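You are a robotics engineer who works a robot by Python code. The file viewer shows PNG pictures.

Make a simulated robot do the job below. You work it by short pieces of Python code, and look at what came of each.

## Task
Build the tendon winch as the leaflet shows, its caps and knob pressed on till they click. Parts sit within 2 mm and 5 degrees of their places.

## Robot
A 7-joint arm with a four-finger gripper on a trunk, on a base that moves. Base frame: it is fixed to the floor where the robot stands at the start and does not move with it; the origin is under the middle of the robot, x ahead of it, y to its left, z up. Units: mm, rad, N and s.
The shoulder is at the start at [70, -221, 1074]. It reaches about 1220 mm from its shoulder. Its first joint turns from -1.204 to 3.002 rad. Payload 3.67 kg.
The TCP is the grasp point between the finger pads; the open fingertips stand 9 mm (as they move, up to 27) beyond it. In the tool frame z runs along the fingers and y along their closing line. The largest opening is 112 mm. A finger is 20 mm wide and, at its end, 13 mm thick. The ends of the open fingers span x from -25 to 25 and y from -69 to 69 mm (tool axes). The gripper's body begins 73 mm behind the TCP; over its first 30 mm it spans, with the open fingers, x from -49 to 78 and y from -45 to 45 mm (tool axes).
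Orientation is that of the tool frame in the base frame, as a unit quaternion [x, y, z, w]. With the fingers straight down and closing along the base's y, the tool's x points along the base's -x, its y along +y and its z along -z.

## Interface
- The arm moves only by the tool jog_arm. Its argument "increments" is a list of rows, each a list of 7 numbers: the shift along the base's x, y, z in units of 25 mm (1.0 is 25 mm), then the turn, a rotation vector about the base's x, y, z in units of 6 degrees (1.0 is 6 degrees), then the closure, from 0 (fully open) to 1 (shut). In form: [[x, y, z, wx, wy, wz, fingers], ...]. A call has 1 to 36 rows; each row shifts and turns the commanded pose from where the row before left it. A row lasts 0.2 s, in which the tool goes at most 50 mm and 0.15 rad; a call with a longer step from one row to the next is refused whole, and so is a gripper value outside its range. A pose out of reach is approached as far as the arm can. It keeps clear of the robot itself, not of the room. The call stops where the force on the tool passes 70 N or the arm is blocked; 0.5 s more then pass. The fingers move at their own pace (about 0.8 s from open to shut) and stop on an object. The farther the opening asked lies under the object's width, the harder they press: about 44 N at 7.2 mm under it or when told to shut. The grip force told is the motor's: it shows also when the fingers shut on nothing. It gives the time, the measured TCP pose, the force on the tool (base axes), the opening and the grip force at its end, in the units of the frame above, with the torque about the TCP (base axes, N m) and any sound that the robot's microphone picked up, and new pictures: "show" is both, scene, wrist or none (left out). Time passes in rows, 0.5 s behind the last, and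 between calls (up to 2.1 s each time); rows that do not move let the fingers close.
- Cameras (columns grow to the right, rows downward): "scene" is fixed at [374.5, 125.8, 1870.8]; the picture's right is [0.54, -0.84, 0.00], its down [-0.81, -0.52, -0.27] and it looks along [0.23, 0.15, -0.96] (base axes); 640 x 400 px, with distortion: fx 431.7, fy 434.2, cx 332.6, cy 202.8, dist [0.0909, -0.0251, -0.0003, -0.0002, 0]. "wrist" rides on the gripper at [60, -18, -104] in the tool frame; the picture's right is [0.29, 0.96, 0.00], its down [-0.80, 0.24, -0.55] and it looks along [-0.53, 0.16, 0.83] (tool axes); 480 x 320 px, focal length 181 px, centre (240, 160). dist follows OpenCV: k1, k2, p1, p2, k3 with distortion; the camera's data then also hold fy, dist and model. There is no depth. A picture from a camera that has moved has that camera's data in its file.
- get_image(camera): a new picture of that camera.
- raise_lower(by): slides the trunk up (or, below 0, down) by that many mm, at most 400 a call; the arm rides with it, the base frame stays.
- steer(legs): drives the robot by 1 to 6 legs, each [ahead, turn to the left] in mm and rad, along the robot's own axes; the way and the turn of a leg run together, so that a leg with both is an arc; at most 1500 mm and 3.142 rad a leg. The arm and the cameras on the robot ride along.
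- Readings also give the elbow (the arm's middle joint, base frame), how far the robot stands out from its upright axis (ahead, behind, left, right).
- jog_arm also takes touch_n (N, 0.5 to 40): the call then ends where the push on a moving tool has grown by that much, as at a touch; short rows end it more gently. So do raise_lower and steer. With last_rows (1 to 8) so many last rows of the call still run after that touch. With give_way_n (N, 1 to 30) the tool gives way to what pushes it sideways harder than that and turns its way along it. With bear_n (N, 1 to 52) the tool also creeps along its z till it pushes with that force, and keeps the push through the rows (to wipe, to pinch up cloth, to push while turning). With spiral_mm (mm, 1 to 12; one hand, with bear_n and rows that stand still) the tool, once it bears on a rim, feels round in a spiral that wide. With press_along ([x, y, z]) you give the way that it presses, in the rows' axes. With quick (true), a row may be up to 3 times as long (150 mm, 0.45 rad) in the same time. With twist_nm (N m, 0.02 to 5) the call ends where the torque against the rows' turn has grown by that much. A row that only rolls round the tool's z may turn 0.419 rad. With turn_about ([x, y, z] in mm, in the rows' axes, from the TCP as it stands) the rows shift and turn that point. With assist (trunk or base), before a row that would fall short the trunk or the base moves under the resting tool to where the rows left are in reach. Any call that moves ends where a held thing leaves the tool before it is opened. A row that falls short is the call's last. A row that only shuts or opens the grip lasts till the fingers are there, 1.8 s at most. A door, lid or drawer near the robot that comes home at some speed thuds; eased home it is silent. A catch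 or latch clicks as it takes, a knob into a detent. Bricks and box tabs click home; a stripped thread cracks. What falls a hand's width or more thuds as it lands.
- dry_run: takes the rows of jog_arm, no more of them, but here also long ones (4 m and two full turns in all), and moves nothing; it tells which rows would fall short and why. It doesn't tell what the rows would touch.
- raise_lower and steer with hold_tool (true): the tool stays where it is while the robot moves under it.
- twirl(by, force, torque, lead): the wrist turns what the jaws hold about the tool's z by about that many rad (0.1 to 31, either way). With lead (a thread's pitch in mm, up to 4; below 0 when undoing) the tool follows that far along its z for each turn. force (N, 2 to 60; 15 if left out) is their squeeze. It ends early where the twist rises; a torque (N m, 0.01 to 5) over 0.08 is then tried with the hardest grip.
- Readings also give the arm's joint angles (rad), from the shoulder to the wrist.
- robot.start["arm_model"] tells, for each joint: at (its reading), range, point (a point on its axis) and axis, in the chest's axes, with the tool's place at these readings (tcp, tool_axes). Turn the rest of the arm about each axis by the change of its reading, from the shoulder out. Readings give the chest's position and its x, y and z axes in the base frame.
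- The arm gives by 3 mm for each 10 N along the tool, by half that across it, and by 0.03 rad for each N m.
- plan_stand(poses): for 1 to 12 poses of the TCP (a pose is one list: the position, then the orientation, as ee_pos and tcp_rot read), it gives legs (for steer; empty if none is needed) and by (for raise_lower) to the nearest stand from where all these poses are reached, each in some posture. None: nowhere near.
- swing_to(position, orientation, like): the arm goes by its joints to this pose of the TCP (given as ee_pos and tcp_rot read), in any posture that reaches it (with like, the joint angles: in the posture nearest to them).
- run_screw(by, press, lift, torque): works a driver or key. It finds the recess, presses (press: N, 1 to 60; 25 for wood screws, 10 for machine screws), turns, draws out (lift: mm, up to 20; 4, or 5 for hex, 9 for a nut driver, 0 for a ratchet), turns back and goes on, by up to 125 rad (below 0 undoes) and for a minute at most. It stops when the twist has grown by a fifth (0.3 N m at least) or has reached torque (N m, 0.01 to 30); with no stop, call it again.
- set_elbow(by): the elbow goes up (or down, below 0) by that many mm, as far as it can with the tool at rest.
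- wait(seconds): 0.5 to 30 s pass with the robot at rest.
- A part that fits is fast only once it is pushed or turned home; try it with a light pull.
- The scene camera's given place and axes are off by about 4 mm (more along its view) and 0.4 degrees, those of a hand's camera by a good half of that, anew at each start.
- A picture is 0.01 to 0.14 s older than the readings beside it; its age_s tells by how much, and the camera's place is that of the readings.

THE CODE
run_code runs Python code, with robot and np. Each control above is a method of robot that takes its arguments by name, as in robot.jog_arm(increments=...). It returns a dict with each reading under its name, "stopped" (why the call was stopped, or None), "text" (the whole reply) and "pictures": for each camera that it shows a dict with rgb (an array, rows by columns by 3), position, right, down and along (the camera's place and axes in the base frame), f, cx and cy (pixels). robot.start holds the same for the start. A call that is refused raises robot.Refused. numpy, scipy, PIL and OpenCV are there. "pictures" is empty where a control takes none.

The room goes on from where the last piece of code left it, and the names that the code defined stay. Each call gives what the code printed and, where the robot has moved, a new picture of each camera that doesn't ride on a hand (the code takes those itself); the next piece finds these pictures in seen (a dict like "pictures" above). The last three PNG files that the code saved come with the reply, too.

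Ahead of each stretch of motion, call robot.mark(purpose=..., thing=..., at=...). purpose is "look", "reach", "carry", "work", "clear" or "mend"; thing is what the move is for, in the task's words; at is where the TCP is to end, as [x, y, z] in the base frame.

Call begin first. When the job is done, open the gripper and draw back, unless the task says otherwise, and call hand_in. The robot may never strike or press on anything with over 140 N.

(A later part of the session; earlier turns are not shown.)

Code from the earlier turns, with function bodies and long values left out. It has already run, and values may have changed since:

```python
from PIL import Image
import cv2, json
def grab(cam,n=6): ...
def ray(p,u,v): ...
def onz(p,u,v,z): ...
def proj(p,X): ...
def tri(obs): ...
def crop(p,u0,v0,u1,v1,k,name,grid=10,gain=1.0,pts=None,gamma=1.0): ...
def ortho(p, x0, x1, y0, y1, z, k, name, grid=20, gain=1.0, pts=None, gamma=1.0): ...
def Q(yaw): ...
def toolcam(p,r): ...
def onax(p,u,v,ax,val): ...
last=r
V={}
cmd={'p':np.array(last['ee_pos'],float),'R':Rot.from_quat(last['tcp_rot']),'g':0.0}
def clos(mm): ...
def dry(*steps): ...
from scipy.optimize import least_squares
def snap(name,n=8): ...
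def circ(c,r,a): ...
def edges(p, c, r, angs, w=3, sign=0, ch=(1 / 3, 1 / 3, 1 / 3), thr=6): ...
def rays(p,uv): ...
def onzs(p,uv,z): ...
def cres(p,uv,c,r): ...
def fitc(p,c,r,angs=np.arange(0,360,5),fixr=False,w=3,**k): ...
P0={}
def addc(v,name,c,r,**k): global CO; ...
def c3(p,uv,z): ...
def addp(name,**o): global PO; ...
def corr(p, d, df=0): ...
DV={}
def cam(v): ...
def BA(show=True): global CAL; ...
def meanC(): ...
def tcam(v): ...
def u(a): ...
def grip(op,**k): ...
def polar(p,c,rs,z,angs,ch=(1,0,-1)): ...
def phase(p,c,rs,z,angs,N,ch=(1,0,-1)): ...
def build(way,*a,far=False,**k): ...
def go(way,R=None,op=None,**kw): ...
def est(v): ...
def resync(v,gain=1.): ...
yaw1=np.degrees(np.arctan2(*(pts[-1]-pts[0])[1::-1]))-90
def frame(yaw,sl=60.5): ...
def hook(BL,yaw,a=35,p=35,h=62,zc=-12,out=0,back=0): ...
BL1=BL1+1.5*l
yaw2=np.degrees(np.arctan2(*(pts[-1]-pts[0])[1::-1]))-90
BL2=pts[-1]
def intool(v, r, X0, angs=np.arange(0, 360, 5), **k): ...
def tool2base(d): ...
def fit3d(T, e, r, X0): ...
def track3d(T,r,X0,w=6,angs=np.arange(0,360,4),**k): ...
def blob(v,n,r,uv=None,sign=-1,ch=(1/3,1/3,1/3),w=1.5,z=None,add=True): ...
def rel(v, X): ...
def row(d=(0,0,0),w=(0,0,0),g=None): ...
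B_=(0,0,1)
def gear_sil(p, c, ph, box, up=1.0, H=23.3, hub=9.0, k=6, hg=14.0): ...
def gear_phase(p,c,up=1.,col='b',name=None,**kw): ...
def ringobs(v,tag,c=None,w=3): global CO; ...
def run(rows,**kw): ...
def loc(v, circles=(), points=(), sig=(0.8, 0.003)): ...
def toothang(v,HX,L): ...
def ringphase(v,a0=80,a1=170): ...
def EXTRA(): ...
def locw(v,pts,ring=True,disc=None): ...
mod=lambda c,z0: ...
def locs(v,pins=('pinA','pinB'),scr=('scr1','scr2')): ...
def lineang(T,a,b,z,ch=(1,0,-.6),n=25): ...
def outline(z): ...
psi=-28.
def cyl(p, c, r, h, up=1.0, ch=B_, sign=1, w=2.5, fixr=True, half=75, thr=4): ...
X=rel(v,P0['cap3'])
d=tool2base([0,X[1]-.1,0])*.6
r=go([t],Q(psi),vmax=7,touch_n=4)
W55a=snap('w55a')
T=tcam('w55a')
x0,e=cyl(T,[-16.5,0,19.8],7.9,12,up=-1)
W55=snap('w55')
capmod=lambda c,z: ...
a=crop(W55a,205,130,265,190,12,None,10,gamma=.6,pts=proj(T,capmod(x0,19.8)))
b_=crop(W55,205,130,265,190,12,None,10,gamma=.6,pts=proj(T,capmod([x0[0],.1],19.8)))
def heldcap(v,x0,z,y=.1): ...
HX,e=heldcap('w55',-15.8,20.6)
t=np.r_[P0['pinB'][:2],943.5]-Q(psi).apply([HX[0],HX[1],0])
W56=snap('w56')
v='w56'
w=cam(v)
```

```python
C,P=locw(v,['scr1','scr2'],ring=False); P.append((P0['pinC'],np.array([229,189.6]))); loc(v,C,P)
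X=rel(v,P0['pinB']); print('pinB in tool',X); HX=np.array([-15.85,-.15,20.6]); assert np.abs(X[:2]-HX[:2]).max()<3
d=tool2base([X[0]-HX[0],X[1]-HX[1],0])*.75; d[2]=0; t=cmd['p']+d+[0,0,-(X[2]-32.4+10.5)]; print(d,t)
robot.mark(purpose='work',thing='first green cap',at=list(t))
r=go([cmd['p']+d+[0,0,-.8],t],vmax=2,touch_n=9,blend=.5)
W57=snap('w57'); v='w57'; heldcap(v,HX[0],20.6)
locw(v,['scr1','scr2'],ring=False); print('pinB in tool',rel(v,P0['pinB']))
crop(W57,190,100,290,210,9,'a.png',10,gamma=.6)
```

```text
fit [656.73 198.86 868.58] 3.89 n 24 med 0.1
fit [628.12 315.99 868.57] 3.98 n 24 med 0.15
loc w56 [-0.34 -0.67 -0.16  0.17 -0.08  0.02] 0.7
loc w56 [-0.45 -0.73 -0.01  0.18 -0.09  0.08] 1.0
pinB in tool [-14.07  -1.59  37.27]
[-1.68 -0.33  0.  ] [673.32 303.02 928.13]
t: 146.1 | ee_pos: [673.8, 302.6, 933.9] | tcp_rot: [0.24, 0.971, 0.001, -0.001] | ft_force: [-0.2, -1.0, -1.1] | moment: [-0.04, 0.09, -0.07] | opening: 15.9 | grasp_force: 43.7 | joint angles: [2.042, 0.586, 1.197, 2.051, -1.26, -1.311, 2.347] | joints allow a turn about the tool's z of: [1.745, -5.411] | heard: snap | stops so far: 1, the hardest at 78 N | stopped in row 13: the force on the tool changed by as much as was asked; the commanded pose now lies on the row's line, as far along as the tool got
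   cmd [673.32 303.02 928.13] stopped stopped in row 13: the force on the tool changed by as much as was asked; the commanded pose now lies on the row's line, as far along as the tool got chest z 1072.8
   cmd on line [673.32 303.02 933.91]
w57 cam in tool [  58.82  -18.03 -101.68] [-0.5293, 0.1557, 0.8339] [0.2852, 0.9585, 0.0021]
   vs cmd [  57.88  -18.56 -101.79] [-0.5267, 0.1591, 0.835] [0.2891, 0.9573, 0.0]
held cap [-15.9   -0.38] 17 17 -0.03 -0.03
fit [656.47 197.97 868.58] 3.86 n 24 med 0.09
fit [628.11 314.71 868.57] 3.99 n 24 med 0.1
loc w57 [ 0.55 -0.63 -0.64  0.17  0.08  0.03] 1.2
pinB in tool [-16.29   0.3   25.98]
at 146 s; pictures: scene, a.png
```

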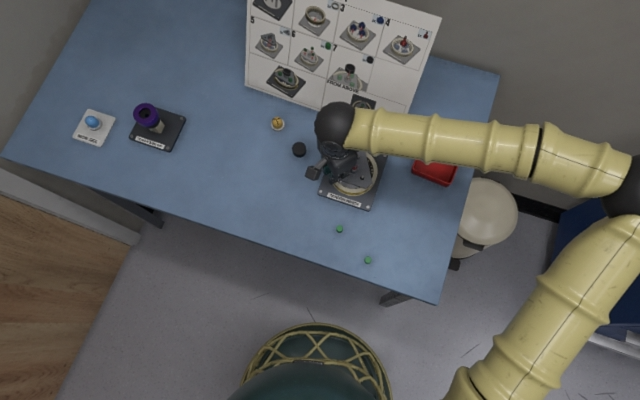

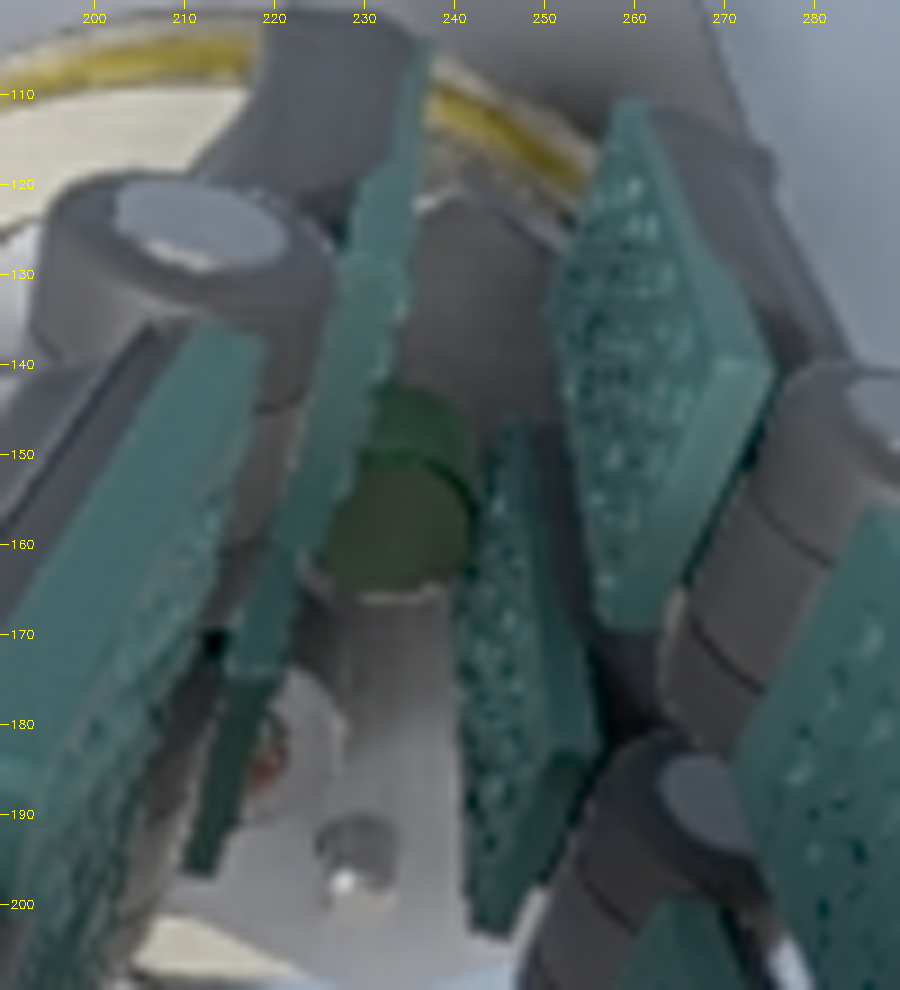

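```python
r=run([row([0,0,-1.5])]*4+[row()]*3)
W58=snap('w58'); v='w58'; heldcap(v,HX[0],20.6)
locw(v,['scr1','scr2'],ring=False); print('pinB in tool',rel(v,P0['pinB']))
crop(W58,190,100,290,210,9,'a.png',10,gamma=.6)
```

```text
t: 147.5 | ee_pos: [673.6, 302.7, 933.8] | tcp_rot: [0.242, 0.97, 0.001, 0.002] | ft_force: [-1.0, -1.7, 11.8] | mean force: [-0.03, -1.44, 11.49] | moment: [-0.17, -0.14, -0.03] | opening: 15.9 | grasp_force: 43.5 | joint angles: [2.046, 0.583, 1.192, 2.053, -1.264, -1.307, 2.351] | joints allow a turn about the tool's z of: [1.745, -5.411] | stops so far: 1, the hardest at 78 N
   cmd [673.32 303.02 927.91] stopped None chest z 1073.0
w58 cam in tool [  59.92  -18.86 -101.36] [-0.5297, 0.1602, 0.8329] [0.2905, 0.9569, 0.0008]
   vs cmd [  59.87  -19.28 -106.99] [-0.5326, 0.1624, 0.8306] [0.2902, 0.957, -0.001]
held cap [-15.95  -0.47] 17 17 -0.11 -0.08
fit [655.65 198.4  868.58] 3.78 n 24 med 0.1
fit [627.11 314.9  868.57] 3.95 n 24 med 0.11
loc w58 [ 0.55  0.01 -0.39  0.02  0.03  0.1 ] 0.5
pinB in tool [-16.53   0.34  26.09]
at 148 s; pictures: scene, a.png
```

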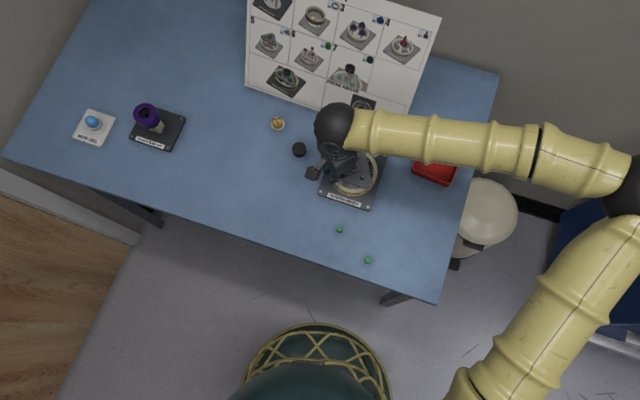

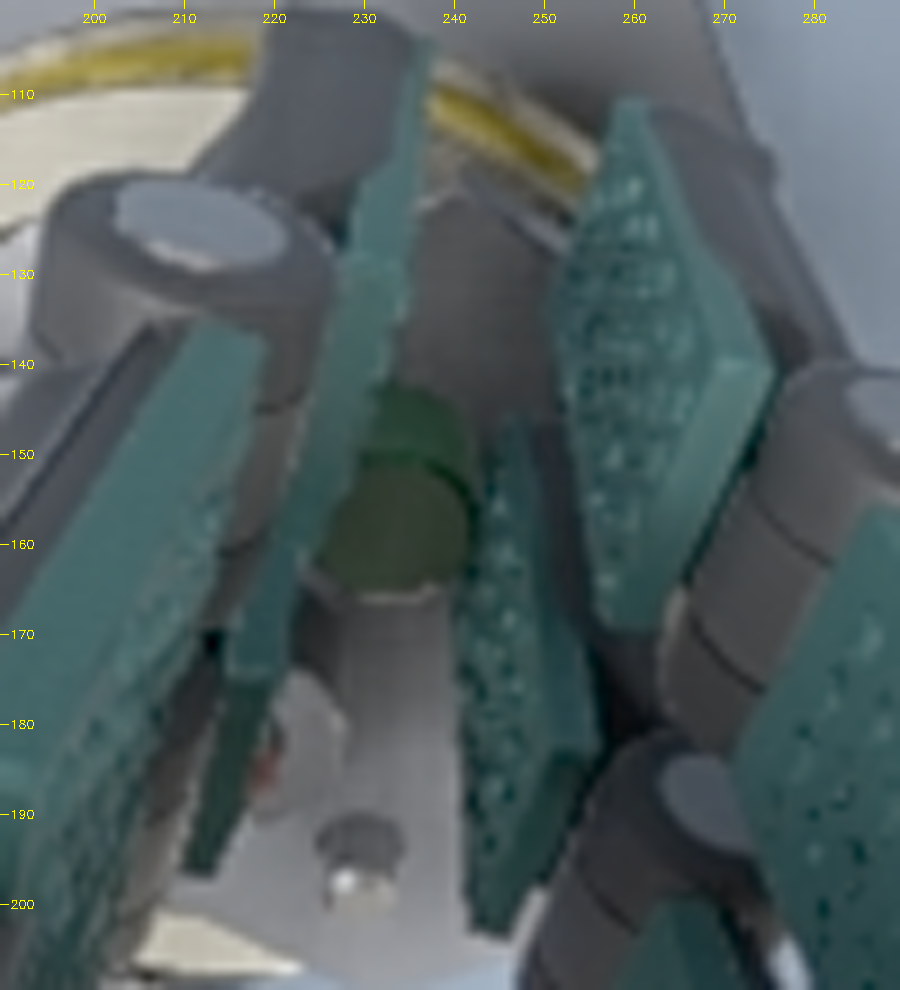

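```python
def leafview(v,BL,yaw,l0,l1,e0,e1,k=7):
    b,l,e,N=frame(yaw); Ls=np.arange(l0,l1,1/k); Es=np.arange(e1,e0,-1/k)
    Pp=BL+Es[:,None,None]*e-Ls[None,:,None]*l; uv=proj(cam(v),Pp.reshape(-1,3)).reshape(len(Es),len(Ls),2).astype(np.float32)
    im=cv2.remap(V[v]['rgb'].astype(np.float32),uv[...,0],uv[...,1],cv2.INTER_CUBIC); return np.clip(255*(np.clip(im,0,255)/200)**.7,0,255).astype(np.uint8)
Image.fromarray(leafview('w9',BL2,yaw2,50,170,5,95,11)).save('a.png')
Image.fromarray(leafview('w6',BL1+[3,2,0],yaw1,50,170,5,95,11)).save('b.png')
Image.fromarray(leafview('w7',BL1,yaw1,110,220,90,180,11)).save('c.png')
```

```text
at 148 s; pictures: a.png, b.png, c.png
```

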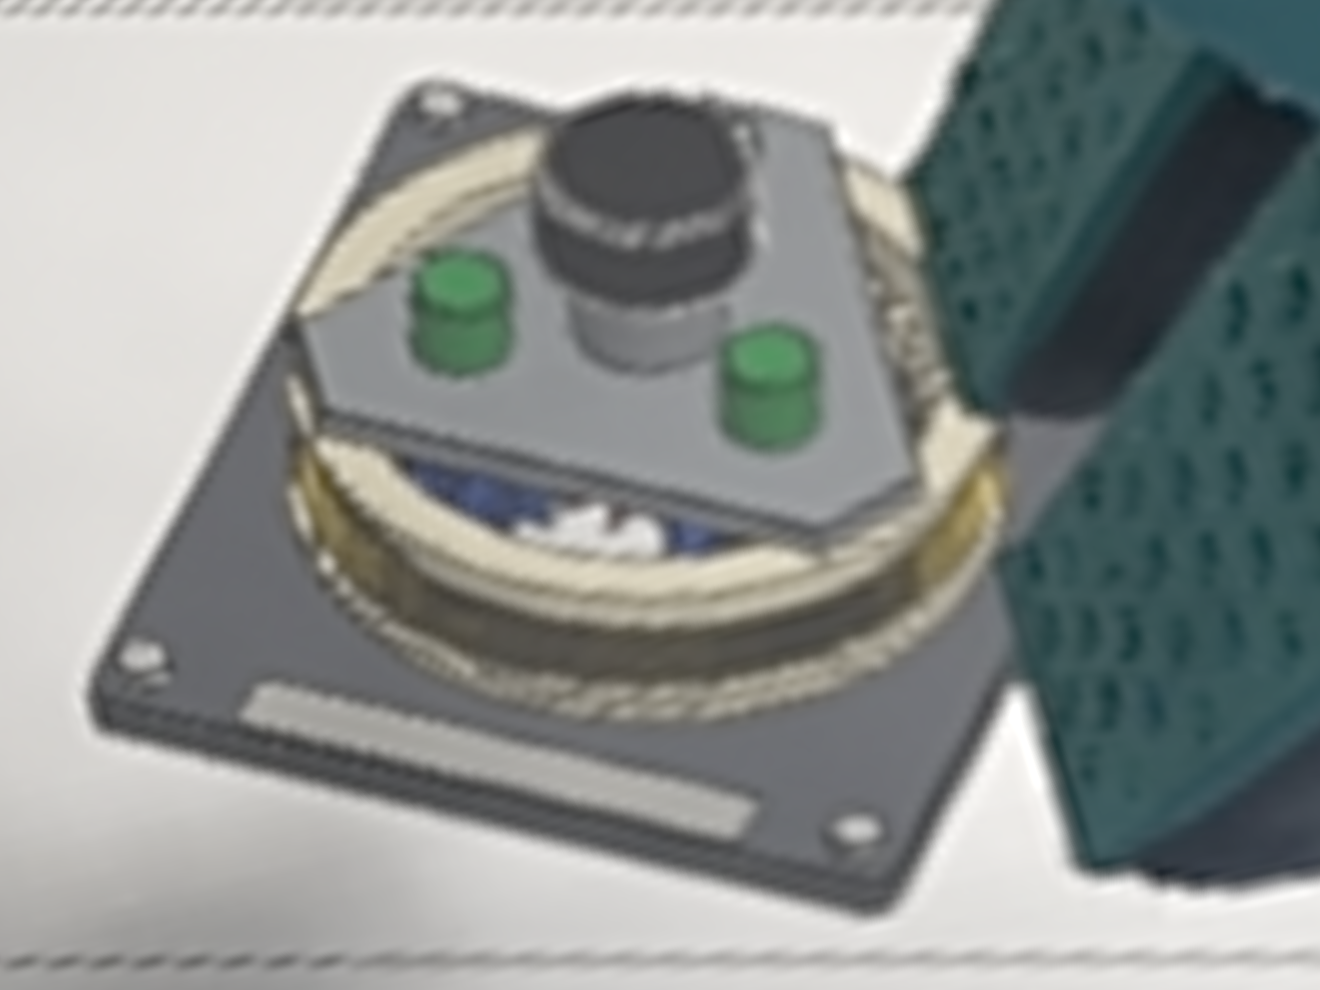

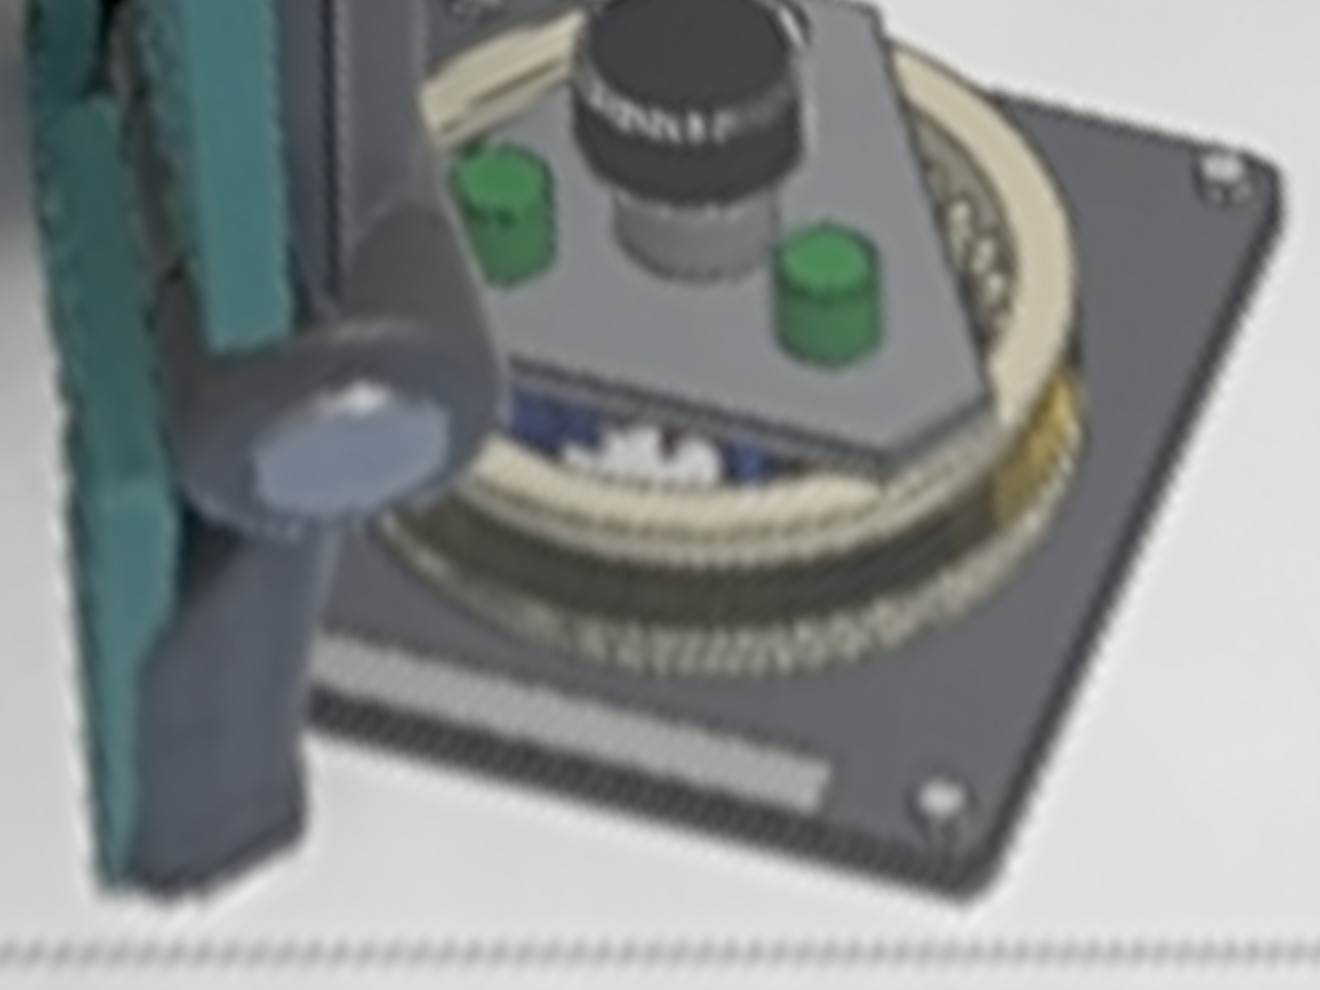

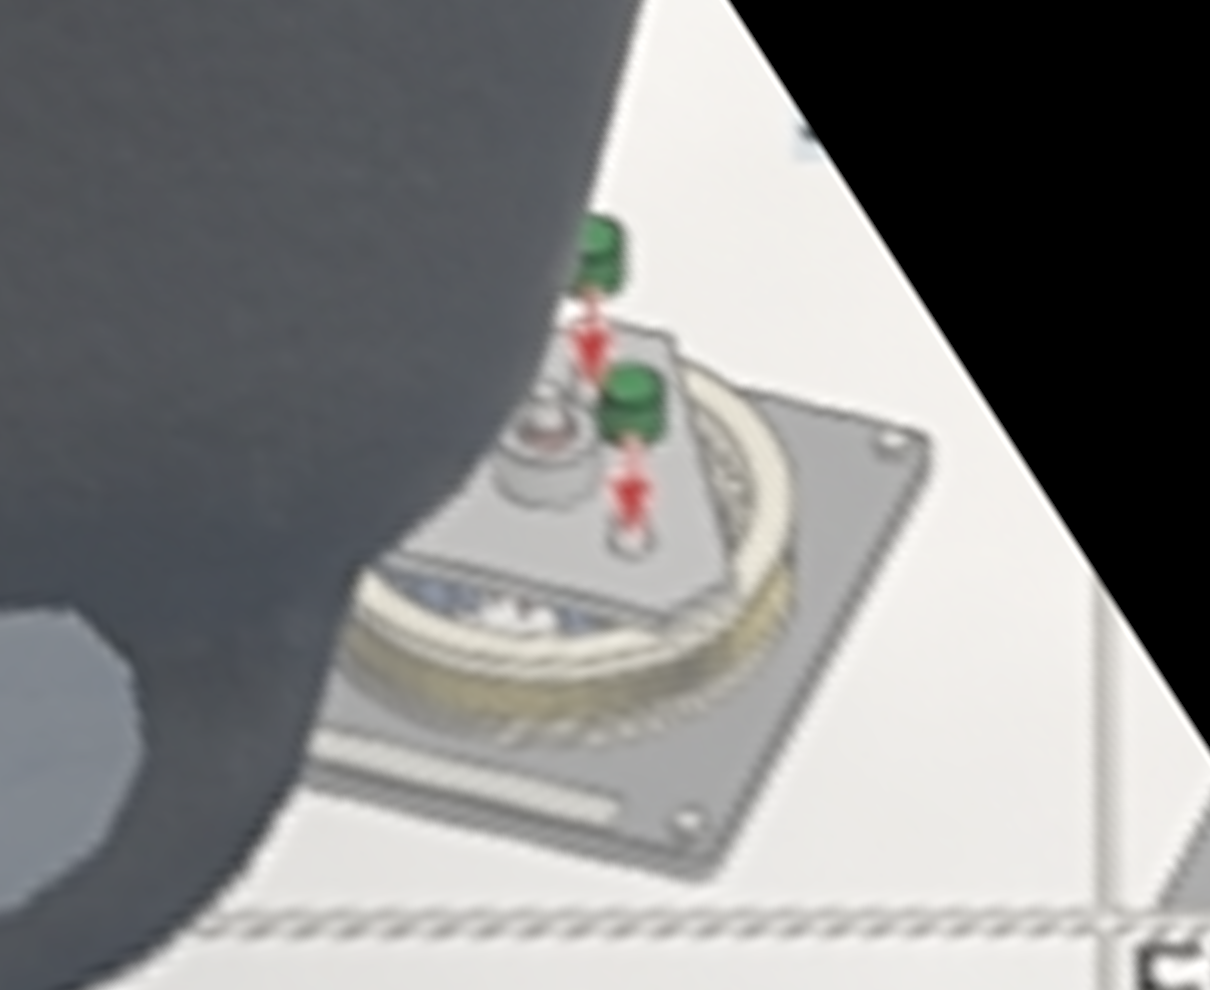

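```python
A=np.linalg.solve(np.c_[np.array([P0[n][:2] for n in('scr2','scr1','scr3')]),np.ones(3)],np.array([(142,657),(857,830),(440,103)],float))
s_=np.linalg.norm(A[:2,0]); sv=np.linalg.norm(A[:2,1]); kz=np.sqrt(s_**2-sv**2); print(s_,np.degrees(np.arcsin(sv/s_)))
c=P0['stub']
def hgt(P,uv): q=np.r_[P[:2],1]@A; return round(868.5+(q[1]-uv[1])/kz,1),round((uv[0]-q[0])/s_,1)
print('capB',hgt(P0['pinB'],(462,282)),'capA',hgt(P0['pinA'],(770,357)),'knob',hgt(c,(643,162)))
print('capA bottom',hgt(P0['pinA'],(770,450-8*sv)),'boss foot',hgt(c,(645,372-12*sv)),'knob bottom',hgt(c,(643,308-17*sv)),'ring top',hgt(c,(645,562-47.6*sv)))
for a,sg,uv in [(253.8,-1,(822,527)),(253.8,1,(918,475)),(133.8,1,(330,410)),(133.8,-1,(298,318)),(13.8,-1,(830,123))]: print('plate',hgt(c+54.3*u(a)+sg*11*u(a+90),uv))
w=cam('w58'); print('cap top now',P0['pinB'][2]+26.05-20.6,P0['pinB'])
```

```text
6.303826240035154 41.83485511902648
capB (np.float64(912.4), np.float64(0.2)) capA (np.float64(912.3), np.float64(0.1)) knob (np.float64(933.2), np.float64(-0.6))
capA bottom (np.float64(899.7), np.float64(0.1)) boss foot (np.float64(899.3), np.float64(-0.3)) knob bottom (np.float64(917.4), np.float64(-0.6)) ring top (np.float64(890.7), np.float64(-0.3))
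plate (np.float64(899.1), np.float64(0.8))
plate (np.float64(897.4), np.float64(-0.7))
plate (np.float64(898.7), np.float64(1.1))
plate (np.float64(898.9), np.float64(0.1))
plate (np.float64(899.2), np.float64(0.7))
cap top now 911.9590655439792 [688.76 295.61 906.51]
at 148 s; pictures: none, as the robot has not moved
```

```python
r=run([row([0,0,2.8])]*3+[row()]*3)
W59=snap('w59'); v='w59'; locw(v,['scr1','scr2'],ring=False); print('pinB in tool',rel(v,P0['pinB']))
```

```text
t: 148.8 | ee_pos: [674.0, 302.1, 936.4] | tcp_rot: [0.24, 0.971, 0.002, 0.0] | ft_force: [-0.1, -0.4, -0.1] | mean force: [-0.02, -0.16, 0.06] | moment: [0.0, 0.02, -0.01] | opening: 15.9 | grasp_force: 43.4 | joint angles: [2.053, 0.586, 1.194, 2.051, -1.253, -1.309, 2.344] | joints allow a turn about the tool's z of: [1.745, -5.411] | heard: pop | stops so far: 1, the hardest at 78 N
   cmd [673.32 303.02 936.31] stopped None chest z 1073.0
w59 cam in tool [  60.23  -18.26 -103.51] [-0.53, 0.1565, 0.8334] [0.2863, 0.9582, 0.0021]
   vs cmd [  59.02  -19.4  -103.59] [-0.5286, 0.1619, 0.8333] [0.2901, 0.957, -0.0019]
fit [655.43 197.83 868.58] 3.82 n 24 med 0.1
fit [627.05 314.9  868.57] 3.91 n 24 med 0.11
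loc w59 [ 0.53 -0.12  0.05  0.02  0.15  0.01] 0.4
pinB in tool [-16.23   0.32  30.26]
at 149 s; pictures: scene
```

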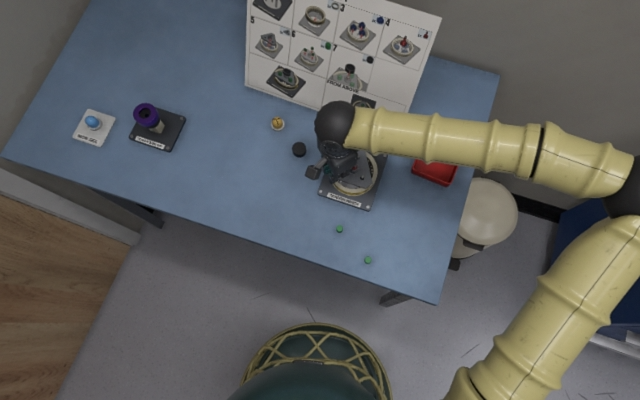

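```python
robot.mark(purpose='work',thing='first green cap',at=[673.3,303.0,932.])
r=run([row([0,0,2]),row([0,0,2]),row()]+[row([0,0,-z]) for z in (1.5,2,2,2,1.8,1.6,1.5,1.4)]+[row()]*3)
W60=snap('w60'); v='w60'; heldcap(v,HX[0],20.6); locw(v,['scr1','scr2'],ring=False); print('pinB in tool',rel(v,P0['pinB']))
```

```text
t: 151.7 | ee_pos: [674.4, 303.4, 933.3] | tcp_rot: [0.241, 0.97, 0.002, 0.002] | ft_force: [-1.0, -0.3, 13.7] | mean force: [-0.47, -0.15, 14.07] | moment: [-0.13, -0.15, -0.04] | opening: 15.9 | grasp_force: 43.7 | joint angles: [2.047, 0.583, 1.19, 2.053, -1.265, -1.306, 2.351] | joints allow a turn about the tool's z of: [1.745, -5.411] | heard: snap | stops so far: 1, the hardest at 78 N
   cmd [673.32 303.02 926.51] stopped None chest z 1073.2
w60 cam in tool [  60.05  -18.45 -101.87] [-0.5318, 0.1594, 0.8318] [0.2868, 0.958, -0.0003]
   vs cmd [  59.54  -18.2  -108.39] [-0.534, 0.1643, 0.8295] [0.2884, 0.9575, -0.0041]
held cap [-15.84  -0.52] 17 17 -0.09 -0.1
fit [656.61 199.62 868.58] 3.72 n 24 med 0.11
fit [628.3  316.08 868.57] 3.96 n 24 med 0.2
loc w60 [-0.39 -0.51 -0.77  0.15 -0.14 -0.06] 1.1
pinB in tool [-16.46   0.32  26.19]
at 152 s; pictures: scene
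```

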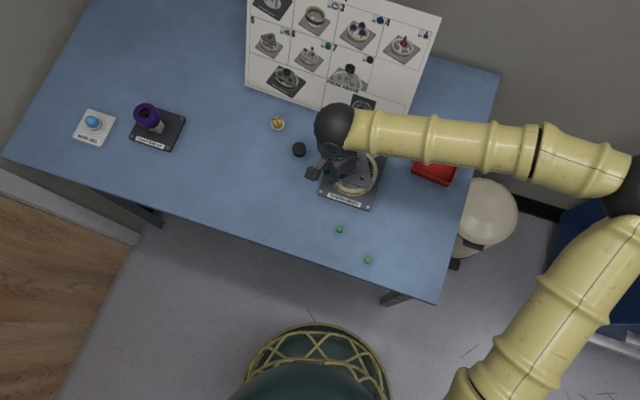

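```python
def lightpull(first):
    r=run([row([0,0,first/4])]*4+[row()]*3)
    for i in range(2):
        F=r['mean force'][2]
        if F<-1.0 or 'pop' in r['text']: break
        dz=min(1.5,(F+2.0)/3.3)
        r=run([row([0,0,dz/2])]*2+[row()]*3)
    return r
r=lightpull(5.2)
W61=snap('w61'); v='w61'; locw(v,['scr1','scr2'],ring=False); print('pinB in tool',rel(v,P0['pinB']))
```

```text
t: 153.2 | ee_pos: [674.6, 303.3, 933.4] | tcp_rot: [0.24, 0.971, 0.002, 0.0] | ft_force: [-1.1, 0.2, 2.8] | mean force: [-0.64, 0.39, 2.43] | moment: [0.0, -0.01, -0.01] | opening: 15.9 | grasp_force: 43.2 | joint angles: [2.047, 0.585, 1.19, 2.053, -1.26, -1.304, 2.347] | joints allow a turn about the tool's z of: [1.745, -5.411] | stops so far: 1, the hardest at 78 N
   cmd [673.32 303.02 931.71] stopped None chest z 1073.2
t: 154.3 | ee_pos: [674.6, 303.4, 933.4] | tcp_rot: [0.24, 0.971, 0.001, 0.0] | ft_force: [-0.3, -2.6, 0.4] | mean force: [0.68, -1.92, -0.17] | moment: [-0.07, -0.06, -0.01] | opening: 15.9 | grasp_force: 43.3 | joint angles: [2.049, 0.583, 1.189, 2.051, -1.258, -1.306, 2.347] | joints allow a turn about the tool's z of: [1.745, -5.411] | stops so far: 1, the hardest at 78 N
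   cmd [673.32 303.02 933.05] stopped None chest z 1074.7
t: 155.4 | ee_pos: [674.6, 303.4, 933.4] | tcp_rot: [0.24, 0.971, 0.001, 0.0] | ft_force: [0.8, -2.0, -0.6] | mean force: [0.74, -2.48, 0.44] | moment: [-0.11, -0.02, -0.07] | opening: 15.9 | grasp_force: 43.1 | joint angles: [2.049, 0.583, 1.189, 2.051, -1.258, -1.306, 2.347] | joints allow a turn about the tool's z of: [1.745, -5.411] | stops so far: 1, the hardest at 78 N
   cmd [673.32 303.02 933.61] stopped None chest z 1074.7
w61 cam in tool [  61.88  -18.45 -101.91] [-0.532, 0.1564, 0.8322] [0.2855, 0.9583, 0.0024]
   vs cmd [  60.8   -17.97 -101.69] [-0.5309, 0.1602, 0.8321] [0.2894, 0.9572, 0.0004]
fit [655.03 199.69 868.58] 3.81 n 24 med 0.11
fit [626.53 316.32 868.57] 3.97 n 24 med 0.1
loc w61 [-0.34  0.42  0.12 -0.1  -0.1  -0.01] 0.4
pinB in tool [-16.65   0.18  26.22]
at 155 s; pictures: scene
```

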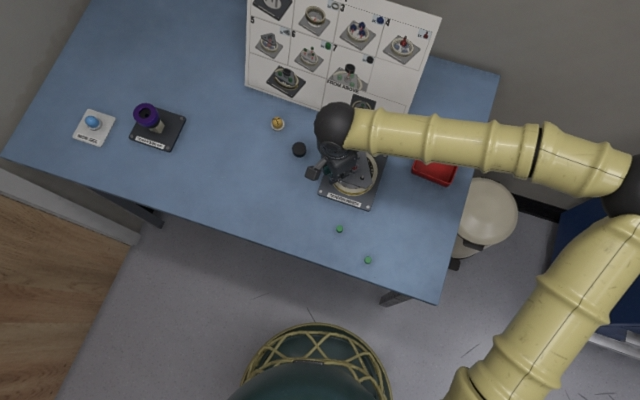

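```python
r=run([row([0,0,.5])]*2+[row()]*3)
W62=snap('w62'); v='w62'; locw(v,['scr1','scr2'],ring=False); print('pinB in tool',rel(v,P0['pinB']))
```

```text
t: 156.5 | ee_pos: [674.6, 303.4, 933.5] | tcp_rot: [0.241, 0.971, 0.0, -0.001] | ft_force: [0.8, -2.0, -3.5] | mean force: [0.85, -2.69, -4.21] | moment: [0.0, 0.0, -0.01] | opening: 15.9 | grasp_force: 43.5 | joint angles: [2.049, 0.583, 1.189, 2.051, -1.257, -1.304, 2.347] | joints allow a turn about the tool's z of: [1.745, -5.411] | stops so far: 1, the hardest at 78 N
   cmd [673.32 303.02 934.61] stopped None chest z 1074.6
w62 cam in tool [  61.    -18.98 -101.87] [-0.5308, 0.1594, 0.8324] [0.2873, 0.9578, -0.0002]
   vs cmd [  59.81  -18.12 -100.89] [-0.5288, 0.1601, 0.8335] [0.2893, 0.9572, -0.0003]
fit [655.4  199.25 868.58] 3.81 n 24 med 0.1
fit [627.01 315.92 868.57] 4.01 n 24 med 0.1
loc w62 [-0.13  0.12 -0.1  -0.02 -0.04 -0.03] 0.1
pinB in tool [-16.52   0.19  26.18]
at 157 s; pictures: scene
```

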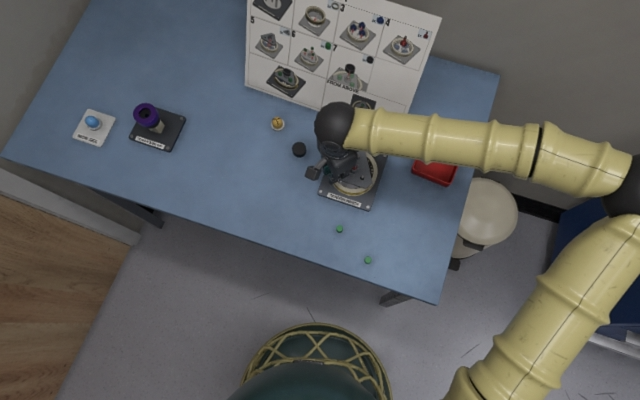

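```python
robot.mark(purpose='clear',thing='first green cap',at=list(cmd['p']+[0,0,25]))
r=run([row([0,0,-.6]),row(g=clos(25))])
W63=snap('w63')
assert 'pop' not in r['text']
psi=14.; t=np.r_[P0['cap2'][:2],906.]-Q(psi).apply([16,0,0]); assert np.linalg.norm(t-[590,232,906])<3
robot.mark(purpose='reach',thing='second green cap',at=list(t))
go([cmd['p']+[0,0,32],t+[15,15,40],t],Q(psi),28,blend=20,vmax=26,rspan=(.35,.95),gspan=(.3,.5),wmax=.14)
W64=snap('w64'); v='w64'; resync(v,.6)
x,e=cyl(cam(v),np.r_[P0['cap2'][:2],870.3],7.9,11.8); addp('cap2',**{v:proj(cam(v),np.r_[x[:2],870.3])[0]})
crop(W64,0,0,480,320,3,'a.png',20,gamma=.7,pts=np.vstack([e,proj(cam(v),circ(P0['cap1'],8,np.arange(0,360,20)))]))
crop(W63,150,90,300,220,8,'b.png',10,gamma=.6)
```

```text
t: 157.2 | ee_pos: [674.5, 302.9, 934.6] | tcp_rot: [0.241, 0.971, 0.001, -0.002] | ft_force: [0.2, -0.3, -0.2] | moment: [0.0, -0.02, -0.02] | opening: 25.2 | grasp_force: 0.0 | joint angles: [2.051, 0.585, 1.189, 2.051, -1.255, -1.306, 2.346] | joints allow a turn about the tool's z of: [1.745, -5.411] | stops so far: 1, the hardest at 78 N
   cmd [673.32 303.02 934.01] stopped None chest z 1074.7
w63 cam in tool [  60.49  -18.54 -101.36] [-0.5327, 0.159, 0.8312] [0.2871, 0.9578, 0.0007]
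   vs cmd [  58.91  -18.32 -102.19] [-0.5287, 0.161, 0.8334] [0.2891, 0.9572, -0.0015]
t: 160.3 | ee_pos: [591.1, 231.6, 905.7] | tcp_rot: [-0.123, 0.992, 0.003, 0.001] | ft_force: [0.9, -0.2, 0.8] | moment: [-0.03, 0.01, 0.01] | opening: 28.3 | grasp_force: 0.1 | joint angles: [2.011, 0.675, 1.236, 2.316, -1.353, -1.302, 1.819] | joints allow a turn about the tool's z of: [1.222, -4.887] | stops so far: 1, the hardest at 78 N
   cmd [589.99 231.81 906.  ] stopped None chest z 1074.5
w64 cam in tool [  60.51  -18.44 -102.67] [-0.5301, 0.1587, 0.833] [0.2877, 0.9577, 0.0007]
   vs cmd [  59.72  -19.64 -102.1 ] [-0.5319, 0.1647, 0.8306] [0.29, 0.957, -0.004]
resync [ 1.08 -0.1  -0.38] [ 0.33 -0.06  0.13]
cyl [575.03 228.92  13.23   7.9 ] 26 26 0.11
at 160 s; pictures: scene, a.png, b.png
```

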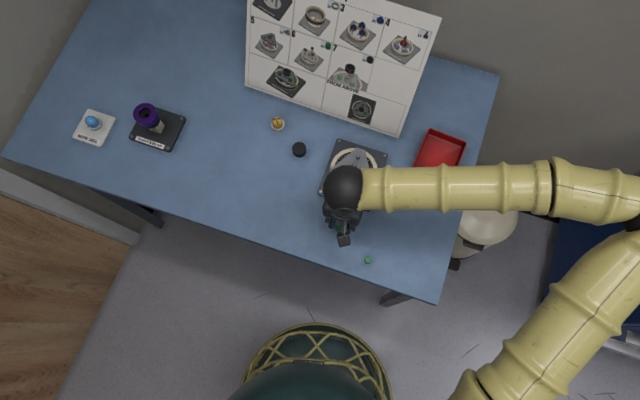

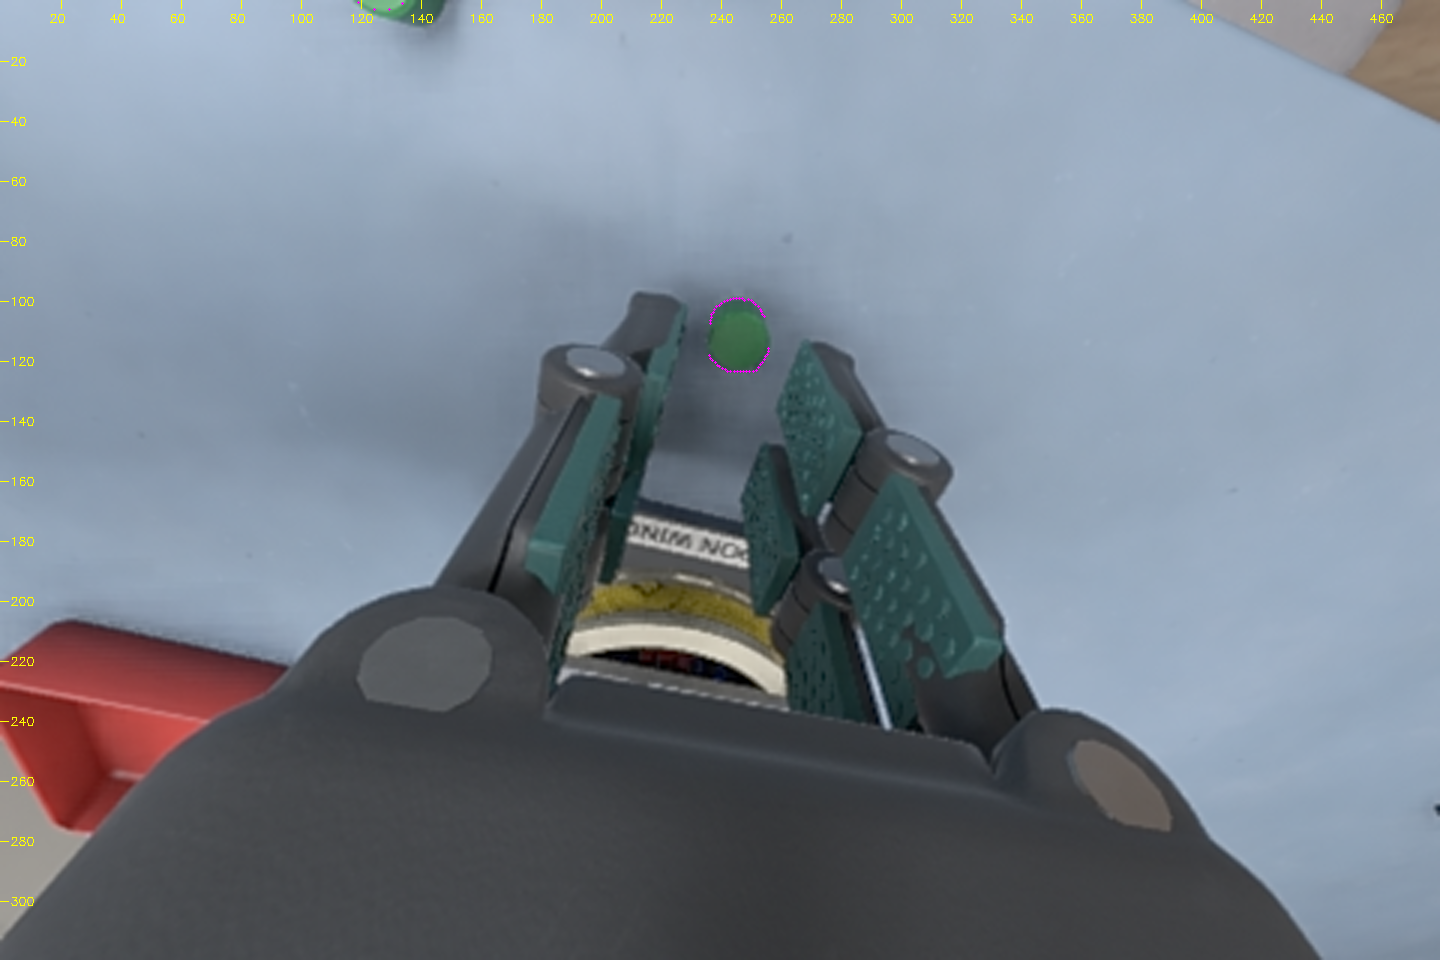

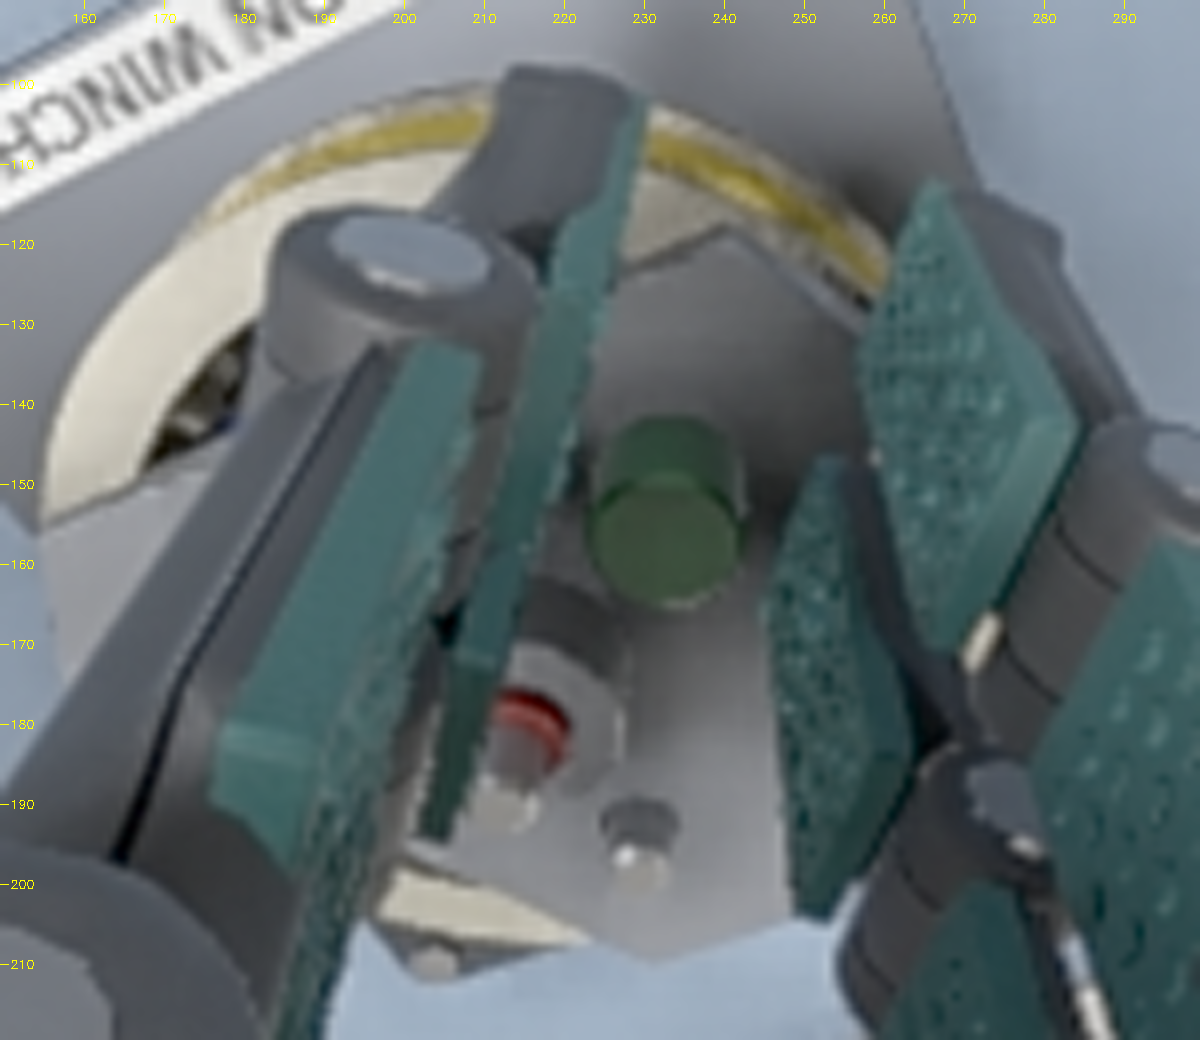

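```python
X=rel(v,np.r_[x[:2],870.3]); print(X); assert abs(X[0]-16)<2.5 and abs(X[1])<2.5 and 33<X[2]<38
d=tool2base([0,X[1],0])*.6; t=cmd['p']+[d[0],d[1],-(X[2]-20.3)]
robot.mark(purpose='reach',thing='second green cap',at=list(t))
r=go([t],Q(psi),vmax=7,touch_n=4); assert not r['stopped']
W65a=snap('w65a')
grip(6); assert 14<last['opening']<17
W65=snap('w65'); zc=np.mean([est('w65')[0][2],est('w65a')[0][2]])-870.4; print('zc',zc)
HX,e=heldcap('w65',X[0],zc,y=-.1); assert abs(HX[0]-16)<2.5 and abs(HX[1])<1
t=np.r_[P0['pinC'][:2],943.5]-Q(psi).apply([HX[0],HX[1],0]); assert np.linalg.norm(t-[754.5,285,943.5])<3
robot.mark(purpose='carry',thing='second green cap',at=list(t))
go([cmd['p']+[0,0,55],[660,255,972],t+[0,0,26],t],Q(psi),blend=25,vmax=26)
W66=snap('w66'); v='w66'; heldcap(v,HX[0],zc)
w=cam(v)
crop(W66,110,0,370,200,6,'a.png',10,gamma=.8,pts=proj(w,np.vstack([P0[n] for n in('pinA','pinB','pinC','scr1','scr2','scr3','scr4')]+[outline(898)])))
crop(W65,215,90,285,150,12,'b.png',10,gamma=.6,pts=e)
```

```text
[16.28  0.97 35.18]
t: 161.5 | ee_pos: [591.3, 232.9, 891.1] | tcp_rot: [-0.122, 0.993, 0.0, -0.002] | ft_force: [-0.9, 0.2, 0.2] | moment: [0.0, 0.02, -0.02] | opening: 28.3 | grasp_force: 0.0 | joint angles: [1.997, 0.665, 1.213, 2.313, -1.372, -1.288, 1.824] | joints allow a turn about the tool's z of: [1.222, -4.887] | stops so far: 1, the hardest at 78 N
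   cmd [590.5  232.31 890.89] stopped None chest z 1074.5
w65a cam in tool [  61.06  -19.55 -102.77] [-0.5309, 0.158, 0.8326] [0.2872, 0.9579, 0.0013]
   vs cmd [  59.72  -19.24 -103.21] [-0.5276, 0.1585, 0.8346] [0.2873, 0.9579, -0.0003]
t: 162.0 | ee_pos: [591.3, 233.3, 890.8] | tcp_rot: [-0.122, 0.993, 0.0, -0.003] | ft_force: [-0.4, 0.6, -0.2] | mean force: [-0.12, -0.03, 0.11] | moment: [0.03, 0.0, 0.01] | opening: 16.1 | grasp_force: 39.3 | joint angles: [1.997, 0.665, 1.213, 2.313, -1.372, -1.288, 1.824] | joints allow a turn about the tool's z of: [1.222, -4.887] | stops so far: 1, the hardest at 78 N
   cmd [590.5  232.31 890.89] stopped None chest z 1074.5
w65 cam in tool [  61.16  -19.55 -102.75] [-0.5323, 0.1582, 0.8318] [0.2872, 0.9579, 0.0016]
   vs cmd [  59.53  -18.87 -103.01] [-0.5273, 0.1589, 0.8348] [0.2873, 0.9579, -0.0008]
zc 20.535462024428398
held cap [16.92 -0.29] 17 15 -0.23 -0.4
t: 165.5 | ee_pos: [756.7, 286.0, 943.0] | tcp_rot: [-0.122, 0.993, 0.0, -0.002] | ft_force: [0.6, -0.3, 0.1] | moment: [0.02, -0.02, -0.01] | opening: 16.1 | grasp_force: 38.6 | joint angles: [1.979, 0.667, 1.248, 1.934, -1.288, -1.407, 1.457] | joints allow a turn about the tool's z of: [1.571, -4.363] | stops so far: 1, the hardest at 78 N
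   cmd [755.02 285.51 943.5 ] stopped None chest z 1074.8
w66 cam in tool [  61.61  -18.49 -101.77] [-0.5306, 0.1608, 0.8323] [0.2891, 0.9572, -0.0007]
   vs cmd [  59.46  -18.48 -101.5 ] [-0.5273, 0.1613, 0.8343] [0.2892, 0.9572, -0.0023]
held cap [16.91 -0.39] 17 16 -0.01 -0.21
at 165 s; pictures: scene, a.png, b.png
```

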